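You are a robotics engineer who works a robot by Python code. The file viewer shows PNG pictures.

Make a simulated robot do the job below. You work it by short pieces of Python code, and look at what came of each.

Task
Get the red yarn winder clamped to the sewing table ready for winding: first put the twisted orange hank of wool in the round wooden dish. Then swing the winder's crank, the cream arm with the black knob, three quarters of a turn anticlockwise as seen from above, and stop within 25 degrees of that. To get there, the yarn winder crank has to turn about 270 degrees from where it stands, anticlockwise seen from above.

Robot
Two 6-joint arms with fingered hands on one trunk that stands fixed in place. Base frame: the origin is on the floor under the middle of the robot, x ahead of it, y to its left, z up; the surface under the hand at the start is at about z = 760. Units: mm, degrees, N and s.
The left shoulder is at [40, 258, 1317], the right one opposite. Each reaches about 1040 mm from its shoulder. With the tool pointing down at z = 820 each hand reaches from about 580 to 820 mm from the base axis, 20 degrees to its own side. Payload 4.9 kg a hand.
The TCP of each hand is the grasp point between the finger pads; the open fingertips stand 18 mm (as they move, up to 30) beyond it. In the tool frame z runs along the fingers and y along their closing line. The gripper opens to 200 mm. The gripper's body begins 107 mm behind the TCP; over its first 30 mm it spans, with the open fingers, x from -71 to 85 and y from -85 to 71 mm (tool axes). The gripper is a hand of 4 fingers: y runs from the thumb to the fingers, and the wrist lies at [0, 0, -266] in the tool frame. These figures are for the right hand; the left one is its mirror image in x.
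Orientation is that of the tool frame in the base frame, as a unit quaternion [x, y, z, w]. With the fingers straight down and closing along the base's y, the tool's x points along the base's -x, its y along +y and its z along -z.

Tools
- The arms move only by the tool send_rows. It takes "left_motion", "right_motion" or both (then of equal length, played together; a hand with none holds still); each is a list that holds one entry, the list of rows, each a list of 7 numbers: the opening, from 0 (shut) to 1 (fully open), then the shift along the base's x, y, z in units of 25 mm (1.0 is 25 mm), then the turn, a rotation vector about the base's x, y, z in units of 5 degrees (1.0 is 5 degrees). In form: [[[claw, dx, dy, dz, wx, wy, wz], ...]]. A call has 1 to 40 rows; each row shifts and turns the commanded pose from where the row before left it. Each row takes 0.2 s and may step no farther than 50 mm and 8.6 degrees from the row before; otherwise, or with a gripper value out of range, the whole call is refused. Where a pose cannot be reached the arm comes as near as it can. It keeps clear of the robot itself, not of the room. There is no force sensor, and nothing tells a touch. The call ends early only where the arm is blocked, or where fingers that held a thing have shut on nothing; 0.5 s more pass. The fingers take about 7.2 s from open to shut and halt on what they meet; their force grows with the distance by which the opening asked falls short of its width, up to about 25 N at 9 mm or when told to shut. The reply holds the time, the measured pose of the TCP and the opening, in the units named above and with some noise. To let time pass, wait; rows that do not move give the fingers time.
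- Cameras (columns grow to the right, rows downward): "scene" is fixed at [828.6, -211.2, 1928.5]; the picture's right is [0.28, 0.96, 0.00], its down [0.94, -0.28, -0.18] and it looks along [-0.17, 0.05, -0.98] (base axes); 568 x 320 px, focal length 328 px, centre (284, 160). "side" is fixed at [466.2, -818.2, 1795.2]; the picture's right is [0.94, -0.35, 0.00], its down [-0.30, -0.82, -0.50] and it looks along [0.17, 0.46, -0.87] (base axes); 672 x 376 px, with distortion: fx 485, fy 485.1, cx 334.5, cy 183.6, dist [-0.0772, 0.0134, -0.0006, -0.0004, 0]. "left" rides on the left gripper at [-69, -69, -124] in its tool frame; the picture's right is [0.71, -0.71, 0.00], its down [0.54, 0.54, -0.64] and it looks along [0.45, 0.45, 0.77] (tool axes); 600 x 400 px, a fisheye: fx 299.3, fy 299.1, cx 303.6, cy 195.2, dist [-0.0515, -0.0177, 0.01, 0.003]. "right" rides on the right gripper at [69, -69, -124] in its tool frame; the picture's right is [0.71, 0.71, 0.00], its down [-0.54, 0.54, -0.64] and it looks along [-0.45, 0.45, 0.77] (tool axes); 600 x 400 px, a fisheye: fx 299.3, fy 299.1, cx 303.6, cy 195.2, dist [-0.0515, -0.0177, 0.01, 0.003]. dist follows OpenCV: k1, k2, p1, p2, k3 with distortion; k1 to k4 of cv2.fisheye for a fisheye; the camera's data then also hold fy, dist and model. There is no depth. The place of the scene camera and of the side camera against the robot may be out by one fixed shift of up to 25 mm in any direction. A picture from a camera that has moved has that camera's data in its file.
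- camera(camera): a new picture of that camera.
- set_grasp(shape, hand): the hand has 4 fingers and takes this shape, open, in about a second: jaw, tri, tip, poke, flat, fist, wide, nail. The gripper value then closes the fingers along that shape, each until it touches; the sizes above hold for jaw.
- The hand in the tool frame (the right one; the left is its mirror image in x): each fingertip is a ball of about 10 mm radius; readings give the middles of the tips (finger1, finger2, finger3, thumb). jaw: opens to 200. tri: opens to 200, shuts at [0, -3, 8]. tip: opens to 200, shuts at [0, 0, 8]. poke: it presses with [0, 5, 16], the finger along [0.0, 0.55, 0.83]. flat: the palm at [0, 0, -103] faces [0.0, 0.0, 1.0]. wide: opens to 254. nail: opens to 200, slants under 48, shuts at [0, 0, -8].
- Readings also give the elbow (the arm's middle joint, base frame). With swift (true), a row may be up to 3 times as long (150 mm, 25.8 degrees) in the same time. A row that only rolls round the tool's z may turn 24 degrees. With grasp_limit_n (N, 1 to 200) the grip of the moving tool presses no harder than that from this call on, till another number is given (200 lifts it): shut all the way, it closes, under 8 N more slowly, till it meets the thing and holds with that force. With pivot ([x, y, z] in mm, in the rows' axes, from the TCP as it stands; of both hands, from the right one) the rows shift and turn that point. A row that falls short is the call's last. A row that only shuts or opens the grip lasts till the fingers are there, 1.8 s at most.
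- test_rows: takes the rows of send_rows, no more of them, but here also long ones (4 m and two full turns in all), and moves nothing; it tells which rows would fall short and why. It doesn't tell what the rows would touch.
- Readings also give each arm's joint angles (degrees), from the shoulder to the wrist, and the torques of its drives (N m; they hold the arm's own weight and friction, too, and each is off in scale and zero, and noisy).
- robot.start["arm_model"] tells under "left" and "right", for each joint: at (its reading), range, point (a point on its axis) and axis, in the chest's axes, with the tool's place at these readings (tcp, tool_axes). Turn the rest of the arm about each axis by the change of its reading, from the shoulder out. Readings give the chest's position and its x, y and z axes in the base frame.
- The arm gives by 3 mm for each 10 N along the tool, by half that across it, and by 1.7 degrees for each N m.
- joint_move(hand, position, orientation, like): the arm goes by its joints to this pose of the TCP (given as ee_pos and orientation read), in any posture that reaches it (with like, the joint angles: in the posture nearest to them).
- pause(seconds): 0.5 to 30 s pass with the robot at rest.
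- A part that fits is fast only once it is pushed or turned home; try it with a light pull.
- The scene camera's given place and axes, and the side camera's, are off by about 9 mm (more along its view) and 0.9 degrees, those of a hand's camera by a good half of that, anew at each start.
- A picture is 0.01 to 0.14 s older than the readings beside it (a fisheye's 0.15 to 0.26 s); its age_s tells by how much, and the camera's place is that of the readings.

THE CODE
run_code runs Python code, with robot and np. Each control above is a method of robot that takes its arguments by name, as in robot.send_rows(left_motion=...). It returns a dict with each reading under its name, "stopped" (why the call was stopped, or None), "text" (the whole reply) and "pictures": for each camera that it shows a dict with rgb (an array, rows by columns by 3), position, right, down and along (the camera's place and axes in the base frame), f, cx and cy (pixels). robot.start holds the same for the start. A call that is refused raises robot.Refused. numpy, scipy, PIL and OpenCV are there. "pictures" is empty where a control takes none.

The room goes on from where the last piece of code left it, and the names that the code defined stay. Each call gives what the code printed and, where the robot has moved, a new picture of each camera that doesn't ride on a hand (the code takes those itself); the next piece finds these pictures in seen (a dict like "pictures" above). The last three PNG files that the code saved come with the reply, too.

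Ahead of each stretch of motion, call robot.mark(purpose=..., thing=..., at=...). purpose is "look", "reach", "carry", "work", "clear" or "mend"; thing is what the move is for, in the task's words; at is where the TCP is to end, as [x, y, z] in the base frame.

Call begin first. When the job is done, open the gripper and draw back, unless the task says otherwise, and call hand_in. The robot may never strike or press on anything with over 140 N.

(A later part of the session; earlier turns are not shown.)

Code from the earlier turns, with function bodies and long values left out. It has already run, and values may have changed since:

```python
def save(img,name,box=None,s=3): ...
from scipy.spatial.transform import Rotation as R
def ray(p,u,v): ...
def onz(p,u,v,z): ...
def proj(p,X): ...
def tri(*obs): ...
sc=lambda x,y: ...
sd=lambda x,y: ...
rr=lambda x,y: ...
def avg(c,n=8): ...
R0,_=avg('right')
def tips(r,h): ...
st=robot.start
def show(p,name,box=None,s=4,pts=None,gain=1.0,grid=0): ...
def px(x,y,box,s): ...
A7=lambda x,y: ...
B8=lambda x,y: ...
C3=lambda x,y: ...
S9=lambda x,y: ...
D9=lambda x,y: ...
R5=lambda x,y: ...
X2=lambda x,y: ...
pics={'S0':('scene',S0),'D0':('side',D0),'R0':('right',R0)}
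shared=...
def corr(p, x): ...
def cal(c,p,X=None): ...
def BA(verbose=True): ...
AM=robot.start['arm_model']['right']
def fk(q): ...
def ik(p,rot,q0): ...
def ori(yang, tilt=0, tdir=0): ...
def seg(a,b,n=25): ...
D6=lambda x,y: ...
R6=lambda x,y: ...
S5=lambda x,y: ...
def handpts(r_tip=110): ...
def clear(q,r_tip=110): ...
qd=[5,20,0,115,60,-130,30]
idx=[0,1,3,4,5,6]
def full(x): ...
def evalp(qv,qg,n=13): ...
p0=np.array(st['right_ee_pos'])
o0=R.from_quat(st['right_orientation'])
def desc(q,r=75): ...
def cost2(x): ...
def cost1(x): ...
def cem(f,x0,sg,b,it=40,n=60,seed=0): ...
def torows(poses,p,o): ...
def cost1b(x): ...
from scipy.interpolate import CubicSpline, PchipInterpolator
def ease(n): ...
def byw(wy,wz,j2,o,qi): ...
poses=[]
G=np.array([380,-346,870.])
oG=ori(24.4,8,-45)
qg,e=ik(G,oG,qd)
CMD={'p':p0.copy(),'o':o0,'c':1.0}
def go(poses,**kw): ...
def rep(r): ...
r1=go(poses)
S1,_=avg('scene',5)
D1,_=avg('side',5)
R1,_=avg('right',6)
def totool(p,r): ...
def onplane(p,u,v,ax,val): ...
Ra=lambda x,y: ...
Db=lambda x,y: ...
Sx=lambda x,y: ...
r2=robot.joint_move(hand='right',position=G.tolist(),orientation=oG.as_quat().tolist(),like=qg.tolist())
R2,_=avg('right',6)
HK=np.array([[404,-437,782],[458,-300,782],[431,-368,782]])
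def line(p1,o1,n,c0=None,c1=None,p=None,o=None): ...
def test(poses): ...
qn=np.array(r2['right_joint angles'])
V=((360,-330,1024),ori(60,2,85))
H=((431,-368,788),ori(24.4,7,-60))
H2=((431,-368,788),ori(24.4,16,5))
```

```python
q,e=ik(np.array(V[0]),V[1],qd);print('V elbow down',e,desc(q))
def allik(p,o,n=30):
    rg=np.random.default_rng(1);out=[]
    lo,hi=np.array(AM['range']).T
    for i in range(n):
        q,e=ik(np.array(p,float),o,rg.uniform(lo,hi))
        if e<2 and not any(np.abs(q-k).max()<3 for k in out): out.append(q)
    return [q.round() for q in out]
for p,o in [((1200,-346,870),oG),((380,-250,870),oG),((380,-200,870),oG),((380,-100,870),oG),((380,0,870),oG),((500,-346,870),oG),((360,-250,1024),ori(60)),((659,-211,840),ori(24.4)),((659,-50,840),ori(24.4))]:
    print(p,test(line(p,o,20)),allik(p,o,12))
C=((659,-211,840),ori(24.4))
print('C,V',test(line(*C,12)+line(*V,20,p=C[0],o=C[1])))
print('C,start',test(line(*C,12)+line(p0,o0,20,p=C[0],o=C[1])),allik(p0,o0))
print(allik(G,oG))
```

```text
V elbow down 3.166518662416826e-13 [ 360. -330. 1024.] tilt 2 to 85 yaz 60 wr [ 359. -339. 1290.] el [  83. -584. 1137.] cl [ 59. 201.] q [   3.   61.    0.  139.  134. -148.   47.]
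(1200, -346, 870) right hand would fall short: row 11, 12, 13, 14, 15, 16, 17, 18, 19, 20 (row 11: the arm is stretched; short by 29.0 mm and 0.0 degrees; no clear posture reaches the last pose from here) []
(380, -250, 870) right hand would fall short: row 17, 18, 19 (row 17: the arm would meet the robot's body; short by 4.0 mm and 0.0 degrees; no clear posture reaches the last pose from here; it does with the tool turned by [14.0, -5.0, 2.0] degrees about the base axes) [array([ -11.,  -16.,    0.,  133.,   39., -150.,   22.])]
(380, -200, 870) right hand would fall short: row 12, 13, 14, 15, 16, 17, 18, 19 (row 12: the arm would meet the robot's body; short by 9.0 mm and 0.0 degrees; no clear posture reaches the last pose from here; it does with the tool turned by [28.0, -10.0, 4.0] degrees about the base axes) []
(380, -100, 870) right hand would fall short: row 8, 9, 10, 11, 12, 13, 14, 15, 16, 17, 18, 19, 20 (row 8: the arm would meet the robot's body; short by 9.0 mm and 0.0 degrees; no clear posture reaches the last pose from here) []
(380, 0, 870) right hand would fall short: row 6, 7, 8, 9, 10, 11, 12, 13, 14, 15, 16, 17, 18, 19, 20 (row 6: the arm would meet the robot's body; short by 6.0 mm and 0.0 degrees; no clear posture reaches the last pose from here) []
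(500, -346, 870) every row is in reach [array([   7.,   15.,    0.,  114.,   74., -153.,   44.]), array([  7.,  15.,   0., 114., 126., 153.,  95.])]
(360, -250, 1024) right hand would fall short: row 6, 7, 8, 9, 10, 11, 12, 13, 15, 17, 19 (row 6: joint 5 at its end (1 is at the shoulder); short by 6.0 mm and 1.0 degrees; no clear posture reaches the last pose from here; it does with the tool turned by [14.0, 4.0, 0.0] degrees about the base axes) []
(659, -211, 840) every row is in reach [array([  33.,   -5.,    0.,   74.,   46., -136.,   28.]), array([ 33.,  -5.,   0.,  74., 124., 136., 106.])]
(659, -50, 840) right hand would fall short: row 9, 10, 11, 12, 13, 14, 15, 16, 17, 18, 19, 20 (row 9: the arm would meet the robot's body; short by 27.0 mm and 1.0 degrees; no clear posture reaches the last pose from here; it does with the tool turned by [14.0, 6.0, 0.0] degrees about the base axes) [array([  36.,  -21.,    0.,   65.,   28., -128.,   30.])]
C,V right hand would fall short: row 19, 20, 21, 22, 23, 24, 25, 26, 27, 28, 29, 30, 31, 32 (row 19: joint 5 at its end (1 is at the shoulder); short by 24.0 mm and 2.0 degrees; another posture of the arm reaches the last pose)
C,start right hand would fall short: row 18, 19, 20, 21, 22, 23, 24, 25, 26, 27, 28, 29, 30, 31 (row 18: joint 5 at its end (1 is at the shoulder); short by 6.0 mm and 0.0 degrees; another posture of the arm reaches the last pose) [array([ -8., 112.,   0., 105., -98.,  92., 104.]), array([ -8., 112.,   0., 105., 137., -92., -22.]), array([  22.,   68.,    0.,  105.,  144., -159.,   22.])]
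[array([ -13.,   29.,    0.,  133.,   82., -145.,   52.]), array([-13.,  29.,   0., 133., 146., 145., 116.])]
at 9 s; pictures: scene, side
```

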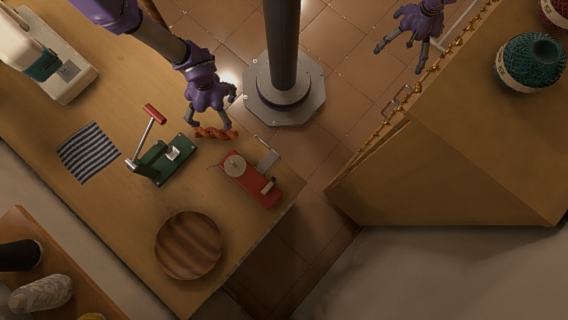

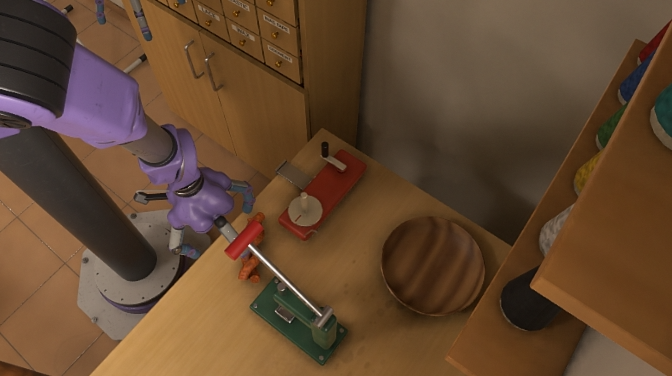

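```python
def atw(w,o): return (np.array(w)+o.apply([0,0,266]),o)
U=atw((355,-345,1140),ori(24.4,25,180))
print(allik(*U))
print('U',test(line(*U,12)))
print('H,G,U',test(line(*H,8)+line(G,oG,8,p=H[0],o=H[1])+line(*U,12,p=G,o=oG)))
print('H2,G,U',test(line(*H2,8)+line(G+[0,-8,0],oG,8,p=H2[0],o=H2[1])+line(*U,12,p=G+[0,-8,0],o=oG)))
for d in (0,3,6,10,20,40):
    print(d,test([(0.6,G+[0,d,0],oG),(0.6,G,oG)]+line(*U,12)))
```

```text
[array([-45., 138.,   0., 132., 128., -51.,  30.])]
U right hand would fall short: row 5, 7, 10 (row 5: joint 5 at its end (1 is at the shoulder); short by 7.0 mm and 2.0 degrees; another posture of the arm reaches the last pose)
H,G,U right hand would fall short: row 22, 24 (row 22: joint 5 at its end (1 is at the shoulder); short by 14.0 mm and 4.0 degrees; another posture of the arm reaches the last pose)
H2,G,U right hand would fall short: row 22, 24, 27 (row 22: joint 5 at its end (1 is at the shoulder); short by 7.0 mm and 2.0 degrees; another posture of the arm reaches the last pose)
0 right hand would fall short: row 7, 9, 12 (row 7: joint 5 at its end (1 is at the shoulder); short by 6.0 mm and 2.0 degrees; another posture of the arm reaches the last pose)
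3 right hand would fall short: row 7, 9, 12 (row 7: joint 5 at its end (1 is at the shoulder); short by 6.0 mm and 2.0 degrees; another posture of the arm reaches the last pose)
6 right hand would fall short: row 7, 9, 12 (row 7: joint 5 at its end (1 is at the shoulder); short by 6.0 mm and 2.0 degrees; another posture of the arm reaches the last pose)
10 right hand would fall short: row 7, 9, 12 (row 7: joint 5 at its end (1 is at the shoulder); short by 6.0 mm and 2.0 degrees; another posture of the arm reaches the last pose)
20 right hand would fall short: row 7, 9, 12 (row 7: joint 5 at its end (1 is at the shoulder); short by 6.0 mm and 2.0 degrees; another posture of the arm reaches the last pose)
40 right hand would fall short: row 7, 9, 12 (row 7: joint 5 at its end (1 is at the shoulder); short by 6.0 mm and 2.0 degrees; another posture of the arm reaches the last pose)
at 9 s; pictures: scene, side
```

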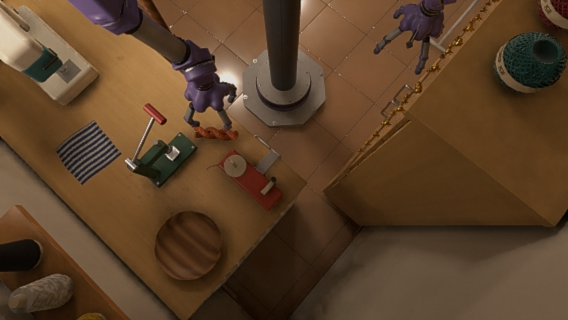

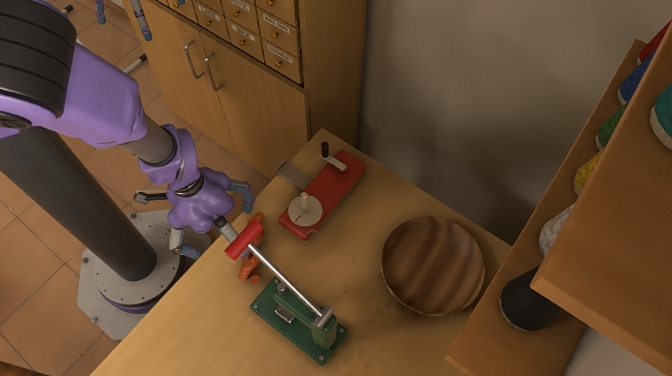

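```python
for d in (8,15,25,40):
    g=G+[0,-d,0]
    print(d,allik(g,oG,20))
    print('   U',test([(0.6,g,oG)]+line(*U,12,p=g,o=oG)))
    print('   C',test([(0.6,g,oG)]+line(*C,12,p=g,o=oG)))
```

```text
8 [array([ -13.,   33.,    0.,  133.,   82., -141.,   51.]), array([-47., 147.,   0., 133.,  71., -32.,  75.]), array([ -47.,  147.,    0.,  133., -125.,   32., -121.]), array([-13.,  33.,   0., 133., 152., 141., 122.])]
   U right hand would fall short: row 7, 9, 13 (row 7: joint 5 at its end (1 is at the shoulder); short by 7.0 mm and 2.0 degrees; another posture of the arm reaches the last pose)
   C every row is in reach
15 [array([ -14.,   36.,    0.,  132.,   82., -138.,   51.]), array([-47., 144.,   0., 132.,  72., -34.,  72.]), array([ -47.,  144.,    0.,  132., -125.,   34., -125.]), array([-14.,  37.,   0., 132., 158., 138., 126.])]
   U right hand would fall short: row 8, 10 (row 8: joint 5 at its end (1 is at the shoulder); short by 15.0 mm and 4.0 degrees; another posture of the arm reaches the last pose)
   C every row is in reach
25 [array([ -15.,   41.,    0.,  132.,   83., -132.,   50.]), array([-46., 139.,   0., 132.,  74., -37.,  68.]), array([ -46.,  139.,    0.,  132., -125.,   37., -131.]), array([-14.,  41.,   0., 132., 164., 134., 131.])]
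   U right hand would fall short: row 9, 11 (row 9: joint 5 at its end (1 is at the shoulder); short by 14.0 mm and 4.0 degrees; another posture of the arm reaches the last pose)
   C every row is in reach
40 [array([ -16.,   49.,    0.,  131.,   83., -124.,   48.]), array([-44., 131.,   0., 131.,  77., -43.,  62.]), array([ -44.,  131.,    0.,  131., -125.,   43., -140.])]
   U right hand would fall short: row 10, 12 (row 10: joint 5 at its end (1 is at the shoulder); short by 14.0 mm and 3.0 degrees; another posture of the arm reaches the last pose)
   C every row is in reach
at 9 s; pictures: scene, side
```

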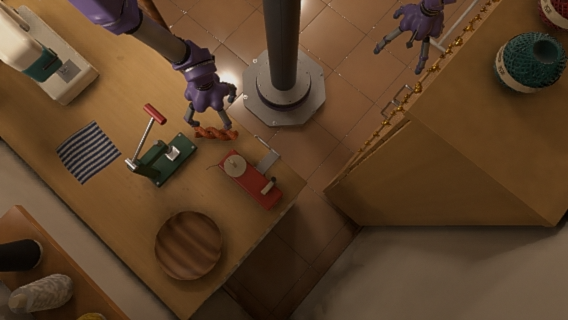

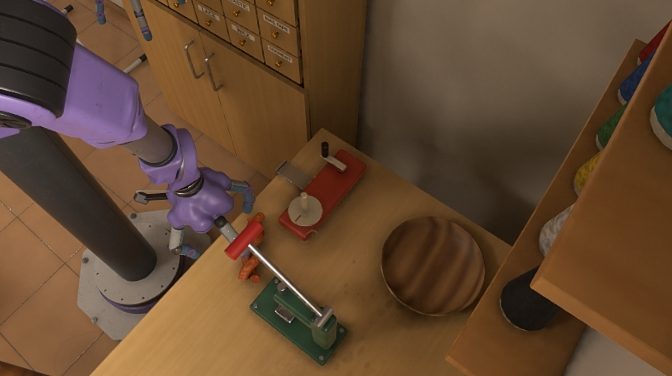

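```python
SH=np.array([40,-258.1,1317.])
J4=np.linspace(90,144,109)
WW=np.array([fk([0,90,0,j,0,0,0])[2][5]-SH for j in J4])
DIST=np.linalg.norm(WW,axis=1);AA=-WW[:,1]
def amax(d): return np.interp(d,DIST[::-1],AA[::-1])
def depth(w): w=np.array(w)-SH;return amax(np.linalg.norm(w))+w[1]
def wr(p,o): return np.array(p)-o.apply([0,0,265.8])
for r in (st,r1,r2):
    q=r['right_joint angles'];a,b,pts,_=fk(q);w=wr(r['right_ee_pos'],R.from_quat(r['right_orientation']))
    print(a-np.array(r['right_ee_pos']),np.degrees((b*R.from_quat(r['right_orientation']).inv()).as_rotvec()),depth(w),depth(pts[5]))
print(np.c_[J4,DIST,AA][-30::4])
def jac(q):
    a,b,pts,axs=fk(q)
    return np.array([np.r_[np.cross(axs[i],a-pts[i])/1000,axs[i]] for i in idx]).T,a,b
def wsurf(x,z,dl):
    from scipy.optimize import brentq
    y=brentq(lambda y:depth([x,y,z])-dl,-600,-270);return np.array([x,y,z])
ws=wsurf(325,1160,0);o=ori(24.4,12,10);print(ws)
q,e=ik(*atw(ws,o),[-25,95,0,135,75,-85,60]);print(e,desc(q,70))
J,_,_=jac(q);print(np.linalg.svd(J)[2][-1]);Pi=np.linalg.pinv(J,rcond=.01);print('dj2 deg per mm',np.degrees(Pi[1,:3])/1000,'per deg',Pi[1,3:])
# planner probing: approach the boundary
for dl in (3,1,0,-1,-2,-3,-5):
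    w=wsurf(325,1160,dl);X=atw(w,o)
    print(dl,test(line(*X,8)+[(0.6,*X)]*2),'|U',test(line(*X,8)+line(*U,12,p=X[0],o=X[1]))[:110])
```

```text
[-0.33 -1.37  0.5 ] [ 0.05 -0.13  0.09] 22.065278741815234 20.6578129962719
[ 1.7  -0.16  0.16] [-0.01 -0.01 -0.03] 10.409396732634207 11.646486264846274
[-0.07  0.49  0.23] [-0.04 -0.03 -0.09] 58.662897693100035 59.054550534173856
[[129.5  388.83 145.44]
 [131.5  377.12 134.14]
 [133.5  365.3  123.13]
 [135.5  353.37 112.43]
 [137.5  341.33 102.04]
 [139.5  329.19  91.98]
 [141.5  316.95  82.26]
 [143.5  304.62  72.9 ]]
[ 325.   -359.78 1160.  ]
5.25566821936509e-13 [ 379. -350.  900.] tilt 12 to 10 yaz 25 wr [ 325. -360. 1160.] el [  61. -631. 1286.] cl [ 66. 164.] q [-28.  87.   0. 138.  80. -76.  50.]
[ 0.21 -0.68 -0.    0.1  -0.68 -0.13]
dj2 deg per mm [0.03 0.01 0.1 ] per deg [-0.46  0.65  0.02]
3 every row is in reach |U right hand would fall short: row 18, 20 (row 18: joint 5 at its end (1 is at the shoulder); short by 11.0 mm a
1 every row is in reach |U right hand would fall short: row 18, 20 (row 18: joint 5 at its end (1 is at the shoulder); short by 11.0 mm a
0 every row is in reach |U every row is in reach
-1 every row is in reach |U every row is in reach
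-2 every row is in reach |U every row is in reach
-3 every row is in reach |U every row is in reach
-5 right hand would fall short: row 8 (row 8: the arm can't take that pose from this posture; short by 3.0 mm and 1.0 degrees; no clear posture reaches the last pose from here; it does with the tool turned by [-6.0, 14.0, -1.0] degrees about the base axes) |U right hand would fall short: row 8 (row 8: the arm can't take that pose from this posture; short by 3.0 mm and
at 9 s; pictures: scene, side
```

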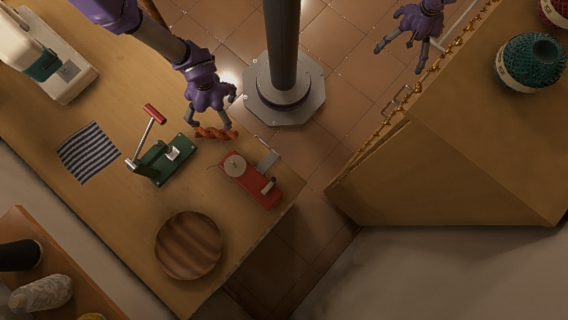

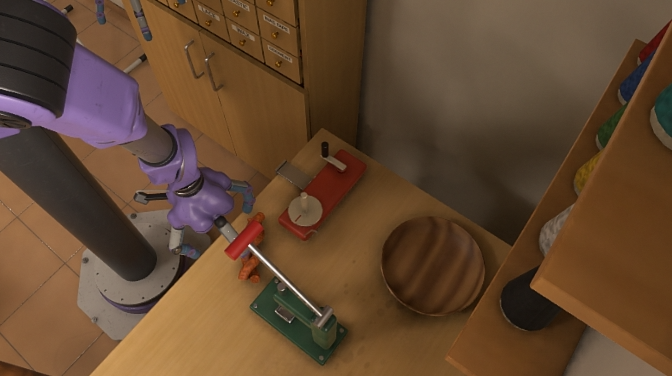

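```python
pics.update(R2=('right',R2))
shared['s_a'].append(('R2',X2(343,351)));shared['s_b'].append(('R2',X2(456,408)));shared['guide'].append(('R2',X2(606,625)))
W=BA()
R2c=cal('right',R2);R1c=cal('right',R1);Sc=cal('scene',S1);Dc=cal('side',D1)
print('hank ends',tri((Sc,*Sx(598,920)),(Dc,*Db(174,709)),(R2c,*X2(437,322))),tri((Sc,*Sx(882,945)),(R1c,*Ra(548,445)),(R2c,*X2(776,337))))
def tv(tx,ty,ya=24.4): return ori(ya,np.hypot(tx,ty),np.degrees(np.arctan2(ty,tx)))
w0=wr(G,oG);d0=depth(w0);print(w0,d0)
K=np.array([0,9,13,20])
fx_=PchipInterpolator(K,[w0[0],335,333,368]);fz_=PchipInterpolator(K,[w0[2],1132,1120,1092])
ftx=PchipInterpolator([0,9,15,20],[5.66,8.5,12,10.5]);fty=PchipInterpolator([0,9,15,20],[-5.66,4,6,3])
def dep(k):
    if k<=9: return -2+(d0+2)*(1-k/9)**2
    if k<=13: return -2
    return -2+28*((k-13)/7)**2
cross=[(0.6,*( (lambda o:(wsurf(float(fx_(k)),float(fz_(k)),dep(k))+o.apply([0,0,265.8]),o))(tv(ftx(k),fty(k))))) for k in range(1,21)]
def simik(q,poses,p,o,lam,it,wo=.25,sub=2):
    q=np.array(q,float);out=[];lo,hi=np.array(AM['range']).T;hi=hi+1
    for c,p1,o1 in poses:
        for s_ in range(1,sub+1):
            pt=p+(p1-p)*s_/sub;ot=R.from_rotvec((o1*o.inv()).as_rotvec()*s_/sub)*o
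            for i in range(it):
                J,a,b=jac(q);Wt=np.array([1,1,1,wo,wo,wo]);e=np.r_[(pt-a)/1000,(ot*b.inv()).as_rotvec()]*Wt;J=J*Wt[:,None]
                q[idx]+=np.degrees(np.clip(J.T@np.linalg.solve(J@J.T+lam**2*np.eye(6),e),-.2,.2));q=np.clip(q,lo,hi)
        p,o=p1,o1;out.append(q.copy())
    return np.array(out)
for lam,it in [(.003,5),(.01,3),(.01,10),(.02,10),(.03,5),(.03,20),(.05,10),(.05,30)]:
    print(lam,it,simik(qn,cross,G,oG,lam,it)[:,1].round().astype(int))
for q in simik(qn,cross,G,oG,.01,10): print(desc(q,70))
print(test(cross+line(*C,12,p=cross[-1][1],o=cross[-1][2])))
```

```text
[ -4.74  -2.6   -2.49   1.06  -0.1   -0.77   0.8   -2.05   9.82  -0.15   0.22  -0.15   2.21   0.82   0.29   0.59  -0.02   0.43 -11.43  -2.09   1.06]
[ 0.1  0.6 -0.9  0.2  0.1 -0.2  0.6  0.6  0.3 -0.2 -0.6 -0.3 -0.   0.1 -0.4  0.9  0.1  0.3  0.4 -1.1 -0.5  0.6  0.3  0.3  0.6 -1.5  0.7 -0.4 -1.6 -0.1  0.1
 -2.6  0.   0.1  0.  -0.5 -0.7  0.7  0.5 -0.6 -0.6  0.  -0.2  0.4  0.1 -0.5 -0.  -0.1  0.2  0.1 -0.   0.1 -0.  -0.  -0.3  0.3  0.2  0.6  0.1 -0.3 -0.2 -0.2
 -0.9  0.1  0.2  0.2  0.1  0.3  0.9  0.1 -0.2  0.   0.6  0.2 -0.9  1.1  0.   1.3 -0.3  0.4  0.1 -0.2  1.5  0.1 -0.4 -0.5 -0.5 -0.7  0.4 -0.9 -0.  -0.5 -0.7
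 -0.1 -0.1 -0.1  0.7 -0.  -0.3 -0.6  0.1 -0.1  0.3  0.6 -1.6 -0.5  0.5  0.2 -0.1 -0.2  1.2  0.2  0.6  0. ]
s_a [ 401.08 -498.33  779.72]
s_b [ 457.87 -461.94  779.63]
s_c [ 552.98 -608.54  781.34]
s_d [ 494.62 -646.08  784.14]
corner [691.4  -97.64 759.37]
knobtop [ 659.46 -211.06  852.42]
hinge [ 514.89 -613.43  959.42]
armend [ 691.54 -260.03  807.34]
spindletop [ 569.81 -328.05  866.67]
disc [ 568.94 -327.88  792.92]
mark [ 547.75 -341.73  795.11]
guide [ 568.62 -417.28  859.26]
hank ends (array([ 403.2, -437.1,  783.5]), [1.6, 2.1, 1.7]) (array([ 457.6, -298.6,  785.7]), [0.7, 0.7, 0.7])
[ 353.84 -319.84 1133.21] 64.70142783464671
0.003 5 [143 136 128 121 114 107  98  87  84  83  83  83  83  86  87  78  73  68  64  59]
0.01 3 [143 136 128 121 114 107  99  91  90  90  90  90  90  90  89  80  73  68  64  59]
0.01 10 [143 136 128 121 114 107  98  90  90  90  90  90  90  90  89  78  73  68  64  59]
0.02 10 [143 136 128 121 114 107  99  92  90  90  90  90  90  90  89  80  73  68  64  59]
0.03 5 [143 136 128 121 114 107 101  96  93  91  90  89  89  89  89  87  76  68  64  59]
0.03 20 [143 136 128 121 114 107  99  92  90  90  90  90  90  90  89  80  73  68  64  59]
0.05 10 [143 136 128 121 114 108 102  97  94  92  91  90  89  89  89  87  79  68  64  59]
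0.05 30 [143 136 128 121 114 107  99  94  91  90  90  90  90  90  89  84  73  68  64  59]
[ 378. -353.  869.] tilt 7 to -36 yaz 25 wr [ 351. -334. 1133.] el [ 281. -482. 1497.] cl [ 63. 162.] q [-47. 143.   0. 133.  71. -33.  73.]
[ 376. -359.  869.] tilt 7 to -25 yaz 25 wr [ 348. -347. 1133.] el [ 254. -519. 1481.] cl [ 57. 153.] q [-46. 136.   0. 133.  73. -36.  67.]
[ 374. -365.  869.] tilt 6 to -13 yaz 25 wr [ 345. -358. 1133.] el [ 225. -550. 1461.] cl [ 52. 146.] q [-44. 128.   0. 133.  75. -40.  61.]
[ 373. -369.  869.] tilt 7 to -2 yaz 25 wr [ 343. -368. 1133.] el [ 194. -577. 1439.] cl [ 48. 139.] q [-42. 121.   0. 133.  77. -45.  56.]
[ 373. -372.  869.] tilt 7 to 7 yaz 25 wr [ 341. -376. 1133.] el [ 163. -599. 1412.] cl [ 45. 134.] q [-40. 114.   0. 132.  79. -50.  52.]
[ 373. -374.  869.] tilt 8 to 14 yaz 24 wr [ 339. -382. 1133.] el [ 131. -616. 1381.] cl [ 43. 130.] q [-38. 107.   0. 132.  80. -55.  49.]
[ 373. -374.  869.] tilt 8 to 19 yaz 24 wr [ 337. -387. 1133.] el [  97. -628. 1341.] cl [ 43. 127.] q [-35.  98.   0. 132.  81. -62.  46.]
[ 374. -373.  869.] tilt 9 to 23 yaz 24 wr [ 337. -389. 1132.] el [  68. -631. 1300.] cl [ 42. 126.] q [-32.  90.   0. 132.  82. -69.  43.]
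[ 375. -371.  869.] tilt 9 to 25 yaz 24 wr [ 336. -388. 1132.] el [  68. -631. 1300.] cl [ 43. 126.] q [-32.  90.   0. 132.  82. -69.  43.]
[ 377. -368.  868.] tilt 10 to 26 yaz 24 wr [ 336. -389. 1130.] el [  68. -631. 1299.] cl [ 44. 126.] q [-32.  90.   0. 132.  81. -67.  43.]
[ 379. -368.  866.] tilt 11 to 27 yaz 24 wr [ 335. -390. 1127.] el [  68. -631. 1299.] cl [ 42. 124.] q [-33.  90.   0. 132.  80. -66.  43.]
[ 383. -368.  863.] tilt 12 to 27 yaz 24 wr [ 335. -392. 1123.] el [  67. -631. 1299.] cl [ 40. 121.] q [-33.  90.   0. 132.  79. -64.  42.]
[ 386. -369.  860.] tilt 12 to 27 yaz 24 wr [ 334. -395. 1120.] el [  67. -631. 1299.] cl [ 37. 118.] q [-34.  90.   0. 131.  78. -63.  42.]
[ 389. -371.  857.] tilt 13 to 26 yaz 24 wr [ 335. -398. 1116.] el [  67. -631. 1299.] cl [ 34. 114.] q [-34.  90.   0. 130.  77. -61.  41.]
[ 392. -375.  854.] tilt 13 to 27 yaz 24 wr [ 336. -402. 1113.] el [  65. -631. 1295.] cl [ 30. 109.] q [-34.  89.   0. 130.  77. -61.  40.]
[ 395. -379.  850.] tilt 13 to 26 yaz 24 wr [ 341. -406. 1109.] el [  31. -624. 1235.] cl [ 25. 103.] q [-30.  78.   0. 129.  78. -72.  36.]
[ 400. -384.  846.] tilt 13 to 25 yaz 24 wr [ 346. -409. 1105.] el [  18. -614. 1204.] cl [18. 96.] q [-27.  73.   0. 127.  79. -77.  34.]
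[ 405. -391.  841.] tilt 12 to 23 yaz 24 wr [ 352. -413. 1101.] el [  10. -604. 1176.] cl [11. 88.] q [-25.  68.   0. 126.  79. -82.  33.]
[ 411. -398.  836.] tilt 12 to 20 yaz 25 wr [ 360. -416. 1097.] el [   6. -592. 1151.] cl [ 5. 80.] q [-23.  64.   0. 124.  79. -87.  32.]
[ 416. -406.  831.] tilt 11 to 16 yaz 25 wr [ 368. -420. 1092.] el [   4. -580. 1128.] cl [-1. 72.] q [-21.  59.   0. 122.  79. -92.  31.]
every row is in reach
at 9 s; pictures: scene, side
```

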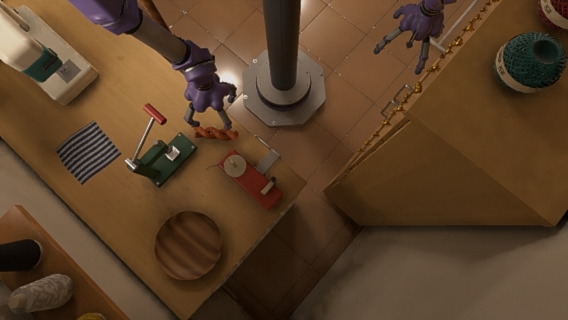

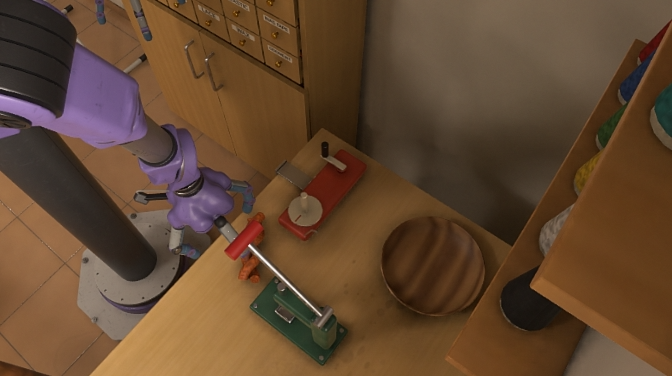

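```python
def mkcross(dm=-2,clip=None):
    fx_=PchipInterpolator([0,8,12,15,19],[w0[0],331,324,324,348]);fz_=PchipInterpolator([0,8,12,15,19],[w0[2],1136,1125,1116,1112])
    ftx=PchipInterpolator([0,8,15,19],[5.66,9.5,15,13]);fty=PchipInterpolator([0,8,15,19],[-5.66,4,7,3.5])
    def dep(k):
        if k<=8: d=dm+(d0-dm)*(1-k/8)**2
        elif k<=12: d=dm
        else: d=dm+34*((k-12)/7)**1.8
        return d if clip is None else max(d,clip)
    return [(0.6,*( (lambda o:(wsurf(float(fx_(k)),float(fz_(k)),dep(k))+o.apply([0,0,265.8]),o))(tv(ftx(k),fty(k))))) for k in range(1,20)]
for clip in (None,0.,0.5):
    cross=mkcross(clip=clip);print(clip)
    for lam,it in [(.003,5),(.01,3),(.01,10),(.02,10),(.03,5),(.05,10),(.05,30)]:
        print(lam,it,simik(qn,cross,G,oG,lam,it)[:,1].round().astype(int))
cross=mkcross()
for q in simik(qn,cross,G,oG,.01,10): print(desc(q,70))
print(test(cross+line(*C,12,p=cross[-1][1],o=cross[-1][2])))
```

```text
None
0.003 5 [142 134 126 118 110 101  88  83  83  83  83  83  88  81  73  67  61  56  51]
0.01 3 [142 134 126 118 110 101  92  90  90  90  90  90  90  87  73  67  61  56  51]
0.01 10 [142 134 126 118 110 101  90  90  90  90  90  90  90  81  73  67  61  56  51]
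0.02 10 [142 134 126 118 110 101  93  90  90  90  90  90  90  86  73  67  61  56  51]
0.03 5 [142 134 126 118 110 103  97  93  91  90  89  89  89  87  80  67  61  56  51]
0.05 10 [142 134 126 118 110 104  98  94  92  91  90  89  89  87  82  69  61  56  51]
0.05 30 [142 134 126 118 110 101  95  91  90  90  89  89  89  87  74  67  61  56  51]
0.0
0.003 5 [142 134 126 118 110 101  92  90  90  89  89  89  89  81  73  67  61  56  51]
0.01 3 [142 134 126 118 110 101  95  93  92  91  90  89  88  83  73  67  61  56  51]
0.01 10 [142 134 126 118 110 101  93  92  91  90  89  88  88  81  73  67  61  56  51]
0.02 10 [142 134 126 118 110 101  95  93  92  91  90  89  88  83  73  67  61  56  51]
0.03 5 [142 134 126 118 110 103  98  96  94  93  92  91  90  89  86  69  61  56  51]
0.05 10 [142 134 126 118 110 104  99  97  95  94  93  92  91  90  89  81  62  56  51]
0.05 30 [142 134 126 118 110 101  96  94  93  92  91  90  89  86  74  67  61  56  51]
0.5
0.003 5 [142 134 126 118 110 101  95  95  95  95  95  95  95  99 107 113 119 124 129]
0.01 3 [142 134 126 118 110 101  96  95  95  95  95  94  95  98 107 113 119 124 129]
0.01 10 [142 134 126 118 110 101  95  95  95  95  95  95  95  99 107 113 119 124 129]
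0.02 10 [142 134 126 118 110 101  96  95  95  95  94  94  94  98 107 113 119 124 129]
0.03 5 [142 134 126 118 110 103  99  97  96  95  94  93  93  93  98 112 119 124 129]
0.05 10 [142 134 126 118 110 104  99  98  96  95  94  93  93  93  96 109 119 124 129]
0.05 30 [142 134 126 118 110 101  97  96  95  94  94  93  93  95 106 113 119 124 129]
[ 378. -354.  870.] tilt 7 to -34 yaz 25 wr [ 350. -335. 1134.] el [ 277. -486. 1496.] cl [ 63. 162.] q [-47. 142.   0. 133.  71. -33.  72.]
[ 377. -360.  871.] tilt 7 to -22 yaz 25 wr [ 347. -348. 1135.] el [ 247. -526. 1478.] cl [ 56. 153.] q [-45. 134.   0. 133.  73. -38.  66.]
[ 375. -365.  871.] tilt 7 to -9 yaz 25 wr [ 344. -360. 1135.] el [ 213. -560. 1455.] cl [ 52. 146.] q [-43. 126.   0. 133.  75. -42.  60.]
[ 375. -369.  872.] tilt 7 to 1 yaz 25 wr [ 341. -370. 1136.] el [ 179. -588. 1428.] cl [ 48. 140.] q [-41. 118.   0. 133.  77. -47.  55.]
[ 374. -371.  873.] tilt 8 to 10 yaz 25 wr [ 338. -377. 1136.] el [ 144. -609. 1395.] cl [ 46. 136.] q [-38. 110.   0. 133.  79. -53.  51.]
[ 374. -370.  873.] tilt 9 to 16 yaz 24 wr [ 336. -382. 1136.] el [ 107. -625. 1354.] cl [ 46. 134.] q [-35. 101.   0. 133.  80. -60.  48.]
[ 375. -368.  874.] tilt 9 to 20 yaz 24 wr [ 334. -383. 1136.] el [  69. -631. 1301.] cl [ 47. 133.] q [-32.  90.   0. 133.  81. -69.  45.]
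[ 376. -364.  874.] tilt 10 to 22 yaz 24 wr [ 332. -381. 1136.] el [  68. -631. 1300.] cl [ 50. 135.] q [-32.  90.   0. 133.  81. -69.  45.]
[ 377. -359.  874.] tilt 11 to 24 yaz 24 wr [ 330. -380. 1135.] el [  68. -631. 1300.] cl [ 53. 137.] q [-32.  90.   0. 134.  79. -67.  45.]
[ 379. -356.  872.] tilt 12 to 25 yaz 24 wr [ 328. -379. 1132.] el [  68. -631. 1299.] cl [ 54. 137.] q [-33.  90.   0. 134.  78. -66.  45.]
[ 382. -354.  869.] tilt 13 to 25 yaz 24 wr [ 326. -380. 1128.] el [  67. -631. 1299.] cl [ 54. 136.] q [-33.  90.   0. 134.  76. -64.  45.]
[ 386. -353.  867.] tilt 14 to 25 yaz 24 wr [ 325. -381. 1125.] el [  67. -631. 1299.] cl [ 52. 134.] q [-34.  90.   0. 133.  75. -62.  45.]
[ 389. -353.  866.] tilt 16 to 25 yaz 24 wr [ 325. -383. 1122.] el [  67. -631. 1298.] cl [ 51. 132.] q [-34.  90.   0. 133.  73. -60.  45.]
[ 392. -351.  863.] tilt 16 to 25 yaz 24 wr [ 324. -382. 1118.] el [  38. -627. 1251.] cl [ 51. 132.] q [-32.  81.   0. 133.  74. -68.  42.]
[ 393. -346.  861.] tilt 17 to 25 yaz 24 wr [ 324. -378. 1116.] el [  16. -615. 1207.] cl [ 55. 135.] q [-29.  73.   0. 133.  74. -75.  40.]
[ 394. -344.  859.] tilt 16 to 24 yaz 24 wr [ 326. -374. 1115.] el [   2. -601. 1170.] cl [ 57. 136.] q [-27.  67.   0. 133.  74. -82.  39.]
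[ 398. -345.  857.] tilt 16 to 22 yaz 24 wr [ 331. -372. 1113.] el [  -6. -584. 1138.] cl [ 55. 135.] q [-25.  61.   0. 132.  75. -88.  38.]
[ 403. -349.  855.] tilt 15 to 19 yaz 25 wr [ 339. -371. 1112.] el [  -9. -566. 1110.] cl [ 51. 132.] q [-22.  56.   0. 131.  75. -95.  37.]
[ 408. -353.  854.] tilt 13 to 15 yaz 25 wr [ 348. -369. 1112.] el [  -8. -548. 1084.] cl [ 46. 129.] q [ -20.   51.    0.  130.   75. -101.   37.]
every row is in reach
at 9 s; pictures: scene, side
```

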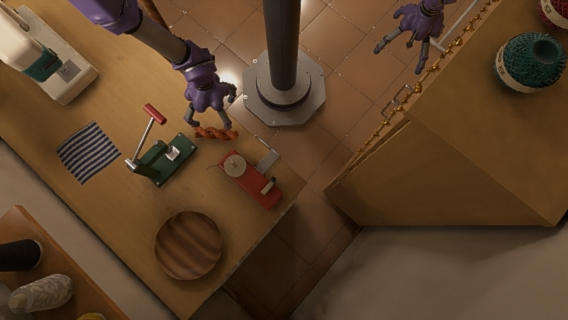

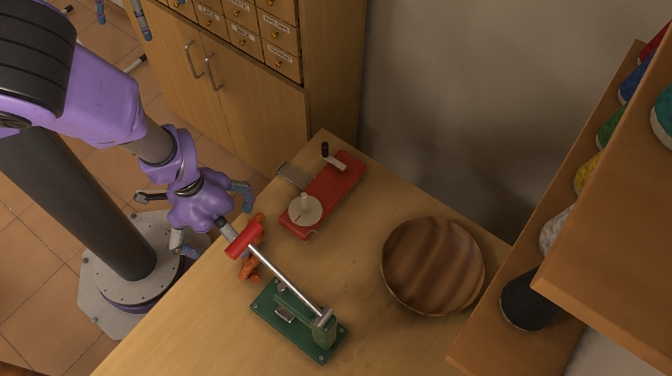

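```python
robot.mark(purpose='reach',thing='twisted orange hank of wool',at=[431,-367,788])
r3=go(cross)
robot.camera(camera='right')
S3,_=avg('scene',5);D3,_=avg('side',5);R3,_=avg('right',6)
HK=np.array([[403.2,-437.1,784],[457.6,-298.6,784],[430.4,-367.9,784]])
show(cal('right',R3),'a.png',None,2,HK,1.3)
```

```text
stopped None t 13.7
pos [408.3, -355.0, 850.1] cmd [ 407.75 -352.93  853.5 ] rot err [-0.71  0.39  0.1 ]
grip_width 119.9
fingertips [[70.0, 0.2, 7.7], [0.0, 70.1, 7.7], [-70.3, 0.1, 8.3], [-0.7, -70.2, 8.3]]
joint angles [-48.6, 130.9, 0.0, 129.4, 57.2, -30.0, 72.2]
joint torques [15.69, 8.41, -0.4, 1.05, -0.1, -0.39, 0.2]
elbow [244.8, -540.9, 1455.1]
at 14 s; pictures: scene, side, a.png
```

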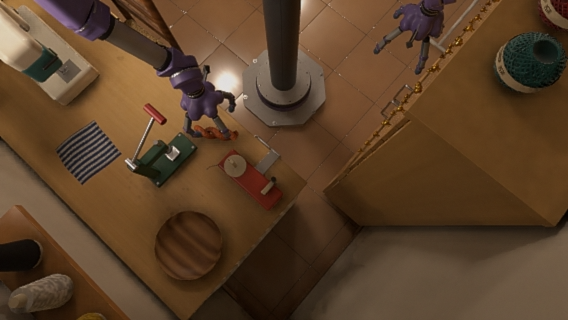

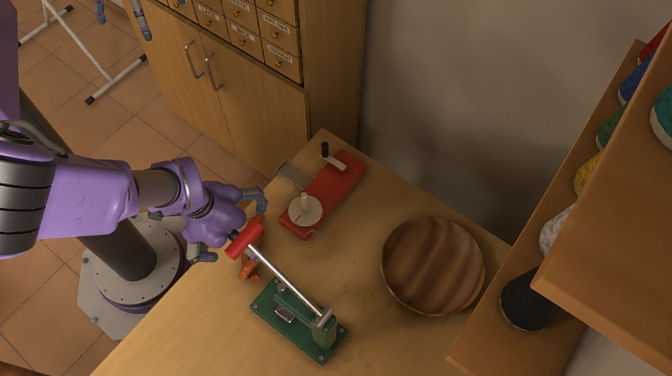

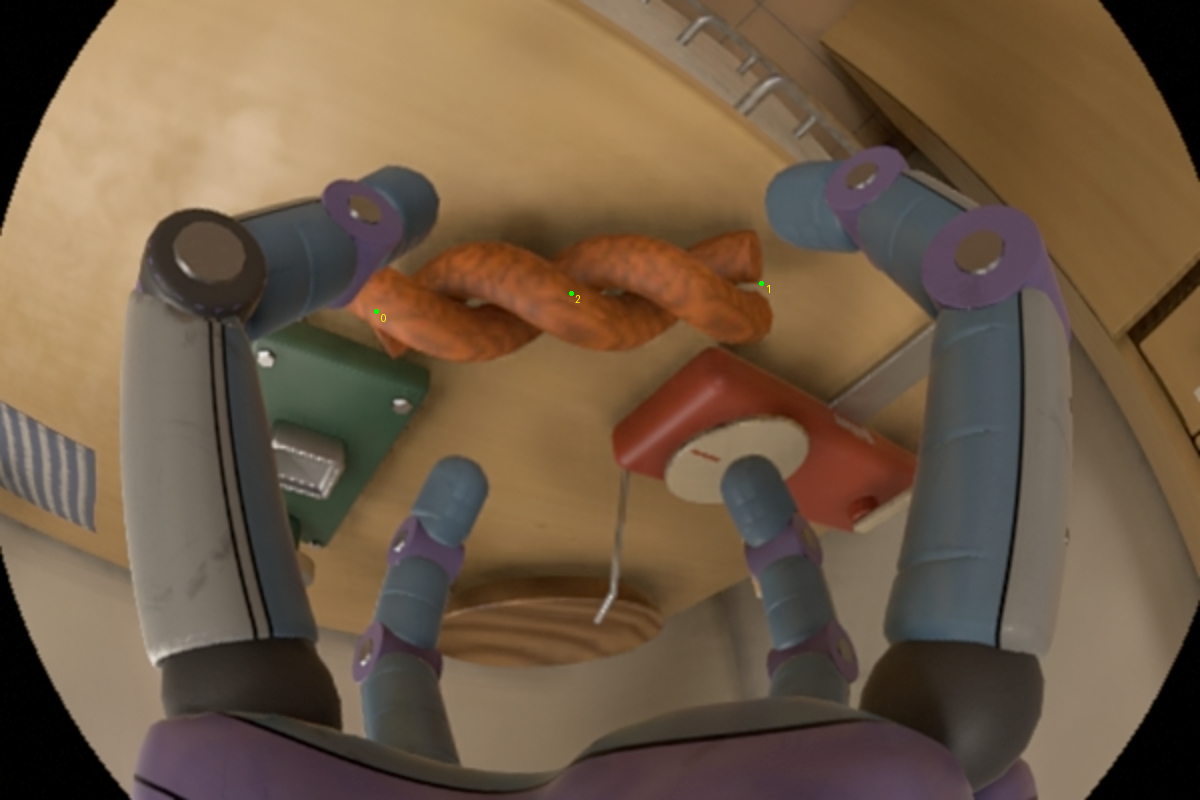

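```python
def tcp_from_cam(p):
    Mt=np.stack([T0n['right'],T0n['down'],T0n['along']],1);M=np.stack([p['right'],p['down'],p['along']],1)
    o=R.from_matrix(M@np.linalg.inv(Mt));return p['position']-o.apply(T0n['position']),o
T0n=totool(R0,st);print(T0n['position'],T0n['right'],T0n['down'],T0n['along'])
for n,pp,cp,co in [('R1',R1,poses[-1][1],poses[-1][2]),('R2',R2,G,oG),('R3',R3,CMD['p'],CMD['o'])]:
    a,b=tcp_from_cam(pp);print(n,a,a-cp,np.degrees((b*co.inv()).as_rotvec()))
print('U',test(line(*U,12)));print('C',test(line(*C,12)))
print(robot.test_rows(right_motion=[[[0.6,0,0,0,0,0,0]]])['text'])
print(CMD['p']+CMD['o'].apply(r3['right_fingertips']))
print(robot.camera(camera='right')['text'])
print([k for k in dir(robot) if not k.startswith('_')])
```

```text
[  69.5   -71.57 -122.93] [ 0.71  0.71 -0.  ] [-0.54  0.54 -0.64] [-0.45  0.46  0.76]
R1 [ 360.8  -327.61 1024.42] [0.24 2.14 0.06] [-0.14  0.11  0.01]
R2 [ 381.28 -345.98  868.84] [ 1.28  0.02 -1.16] [0.96 0.03 0.22]
R3 [ 409.03 -355.46  849.89] [ 1.27 -2.52 -3.62] [-0.7   0.76  0.02]
U every row is in reach
C right hand would fall short: row 3, 4, 5, 6, 7, 8, 9, 10, 11, 12 (row 3: joint 2 at its end (1 is at the shoulder); short by 22.0 mm and 1.0 degrees; another posture of the arm reaches the last pose)
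every row is in reach
right fingertips at the last pose, as now bent (base frame): [[380.0, -291.0, 841.0], [471.0, -326.0, 859.0], [438.0, -419.0, 847.0], [347.0, -384.0, 829.0]]
[[ 381.05 -288.56  843.42]
 [ 471.49 -324.    862.12]
 [ 438.45 -416.49  848.11]
 [ 347.81 -381.58  829.33]]
taken
['Refused', 'start']
at 14 s; pictures: scene, side
```

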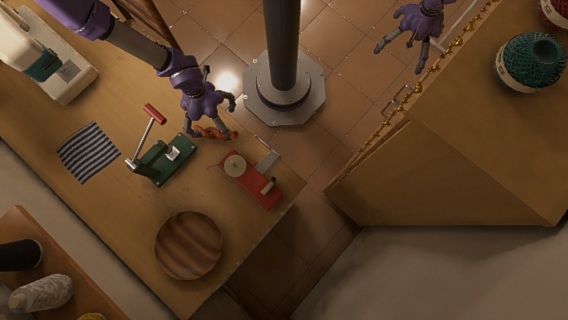

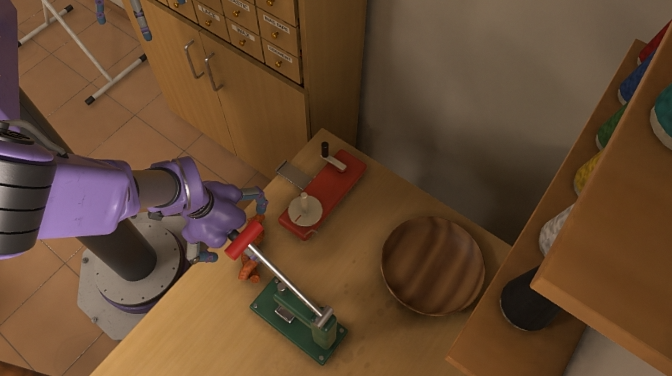

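```python
def cmdpose():
    # the commanded pose, from test_rows' rounded fingertips (nothing moves)
    rg=np.random.default_rng(0);acc=[]
    for i in range(14):
        d=rg.uniform(-.5,.5,3)+[1,0,-1]
        t=robot.test_rows(right_motion=[[[CMD['c'],*(d/25).tolist(),0,0,0]]])
        acc.append(np.array([v for k,v in t.items() if 'fingertips' in k][0])-d)
    B=np.mean(acc,0);A=np.array(CMD['r']['right_fingertips'])
    o,_=R.align_vectors(B-B.mean(0),A-A.mean(0));return B.mean(0)-o.apply(A.mean(0)),o
a,b=cmdpose();print(a,a-CMD['p'],np.degrees((b*CMD['o'].inv()).as_rotvec()))
CMD.update(p=a,o=b)
print('winder corners',onz(Sc,*S9(428,350),785),onz(Sc,*S9(298,495),785),'press',onz(Sc,*S9(110,340),775))
oH=tv(10.5,2.2,23.8);pH=np.array([430.6,-367.6,785])-oH.apply([0,0,8])
dn=line(pH,oH,7,0.6,0.52)
# finish the sideways part and the narrowing early
for i,t in enumerate(ease(7)):
    s_=min(1,t*1.6);s_=s_*(2-s_) ;p=dn[i][1].copy();p[:2]=CMD['p'][:2]+(pH-CMD['p'])[:2]*s_;dn[i]=(0.6-.08*min(1,(i+1)/4),p,dn[i][2])
q=np.array(r3['right_joint angles'])
for c,p,o in dn:
    q,e=ik(p,o,q);print(round(e,1),round(c,2),desc(q,10+100*c))
print(pH+oH.apply([[62,0,8],[0,62,8],[-62,0,8],[0,-62,8]]))
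print(test(dn))
```

```text
[ 407.31 -355.07  851.55] [-0.45 -2.13 -1.95] [-0.9   0.81 -0.01]
winder corners [ 504.12 -323.77  785.  ] [ 547.53 -387.4   785.  ] press [ 462.95 -447.23  775.  ]
0.0 0.58 [ 413. -358.  847.] tilt 12 to 12 yaz 25 wr [ 357. -370. 1106.] el [ 256. -530. 1458.] cl [ 41. 121.] q [-50. 133.   0. 128.  57. -28.  73.]
0.0 0.56 [ 420. -363.  838.] tilt 12 to 12 yaz 25 wr [ 366. -374. 1098.] el [ 270. -519. 1457.] cl [ 38. 111.] q [-52. 136.   0. 126.  56. -25.  74.]
0.0 0.54 [ 426. -366.  828.] tilt 12 to 12 yaz 24 wr [ 373. -378. 1088.] el [ 284. -507. 1455.] cl [ 37. 103.] q [-54. 138.   0. 124.  54. -22.  77.]
0.0 0.52 [ 429. -368.  817.] tilt 11 to 12 yaz 24 wr [ 378. -379. 1077.] el [ 297. -495. 1450.] cl [37. 97.] q [-56. 141.   0. 122.  50. -20.  81.]
0.0 0.52 [ 429. -368.  806.] tilt 11 to 12 yaz 24 wr [ 379. -378. 1067.] el [ 308. -486. 1445.] cl [37. 95.] q [-58. 142.   0. 121.  46. -19.  86.]
0.0 0.52 [ 429. -368.  798.] tilt 11 to 12 yaz 24 wr [ 380. -378. 1059.] el [ 317. -478. 1440.] cl [37. 93.] q [-60. 144.   0. 120.  42. -18.  90.]
0.0 0.52 [ 429. -368.  793.] tilt 11 to 12 yaz 24 wr [ 381. -378. 1054.] el [ 322. -474. 1437.] cl [38. 92.] q [-61. 145.   0. 119.  40. -18.  93.]
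[[ 405.8  -310.83  782.61]
 [ 486.29 -342.8   796.29]
 [ 455.4  -424.37  787.39]
 [ 374.91 -392.4   773.71]]
every row is in reach
at 14 s; pictures: scene, side
```

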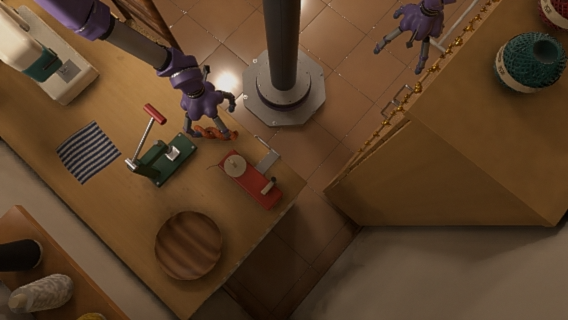

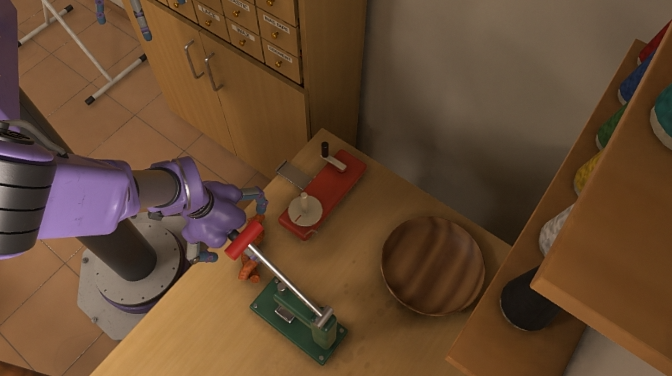

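```python
robot.mark(purpose='reach',thing='twisted orange hank of wool',at=pH.round().tolist())
r4=go(dn)
robot.camera(camera='right')
S4,_=avg('scene',3);D4,_=avg('side',3);R4,_=avg('right',5)
print(tcp_from_cam(R4)[0])
T4=tips(r4,'right');F4=T4.copy();F4[:,2]=760
show(cal('right',R4),'a.png',None,2,np.vstack([HK,T4,F4]),1.3)
```

```text
stopped None t 15.3
pos [431.2, -368.6, 793.9] cmd [ 429.14 -367.91  792.86] rot err [ 0.4  -0.39  0.25]
grip_width 103.6
fingertips [[61.7, -0.2, 8.5], [0.0, 61.4, 8.1], [-62.3, -0.1, 8.2], [0.0, -61.7, 7.7]]
joint angles [-60.6, 144.0, 0.0, 119.1, 39.4, -17.3, 92.2]
joint torques [18.9, 5.06, -0.02, -0.33, 0.04, -0.34, 0.16]
elbow [318.9, -475.3, 1439.4]
[ 432.45 -366.42  794.1 ]
at 15 s; pictures: scene, side, a.png
```

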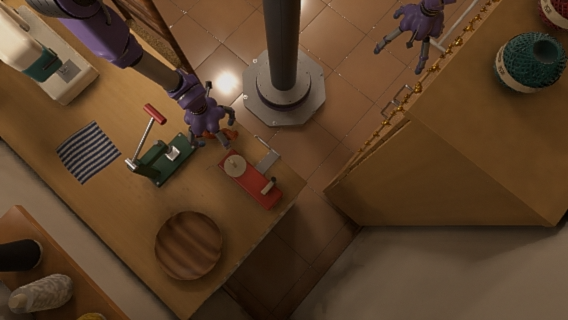

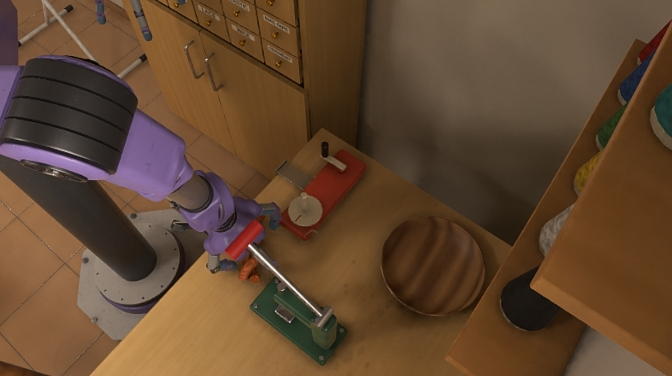

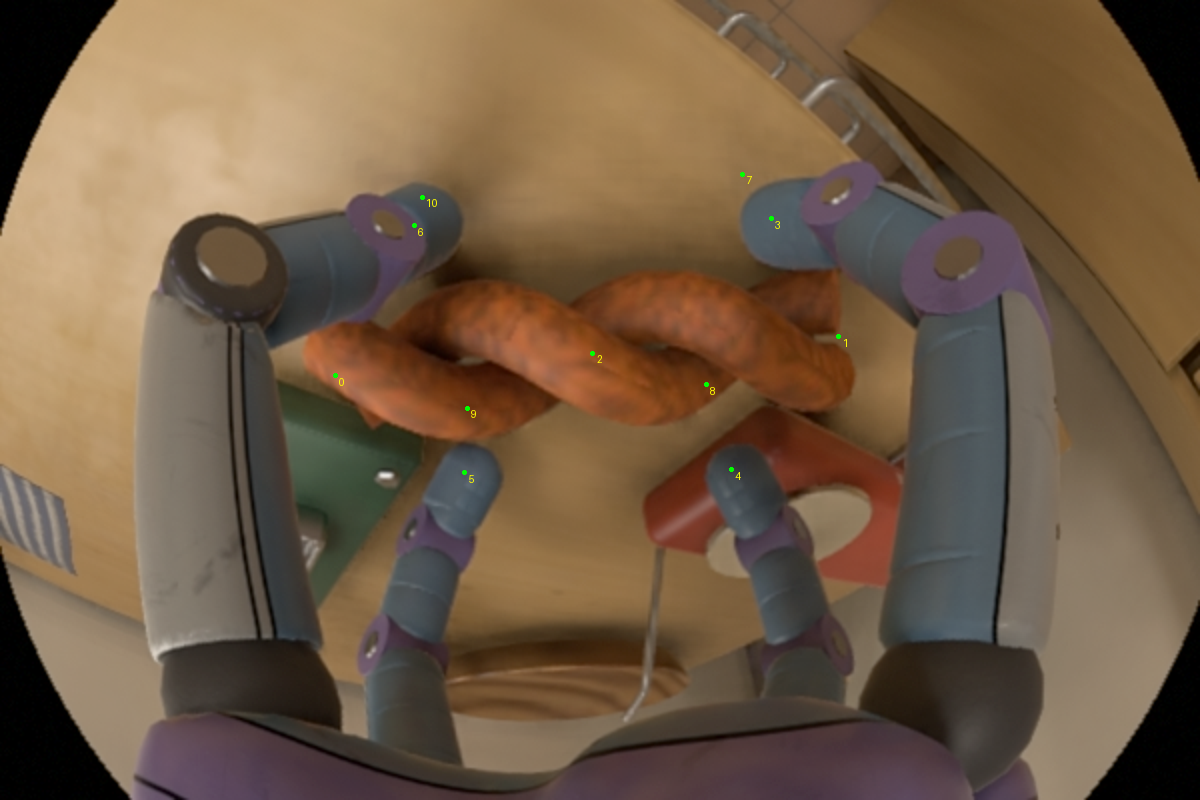

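```python
pH2=pH+[-1,0,-4]
cl=[(0.52-0.028*(i+1),pH+(pH2-pH)*(i+1)/4,oH) for i in range(4)]+[(0.23,pH2,oH)]
print(test(cl))
robot.mark(purpose='reach',thing='twisted orange hank of wool',at=pH2.round().tolist())
r5=go(cl,grasp_limit_n=12)
robot.camera(camera='right')
R5_,_=avg('right',4)
show(cal('right',R5_),'a.png',None,2,np.vstack([HK,tips(r5,'right')]),1.3)
```

```text
every row is in reach
stopped None t 17.2
pos [428.5, -367.6, 788.3] cmd [ 428.14 -367.91  788.86] rot err [ 0.4  -0.39  0.25]
grip_width 74.0
fingertips [[40.3, -1.3, 5.5], [-1.4, 40.0, 6.1], [-38.6, -0.4, 4.8], [0.0, -42.5, 6.0]]
joint angles [-61.5, 144.0, 0.0, 118.9, 36.8, -17.5, 94.8]
joint torques [18.97, 5.03, 0.04, -0.47, -0.24, -0.4, 0.23]
elbow [321.1, -480.1, 1431.4]
at 17 s; pictures: scene, side, a.png
```

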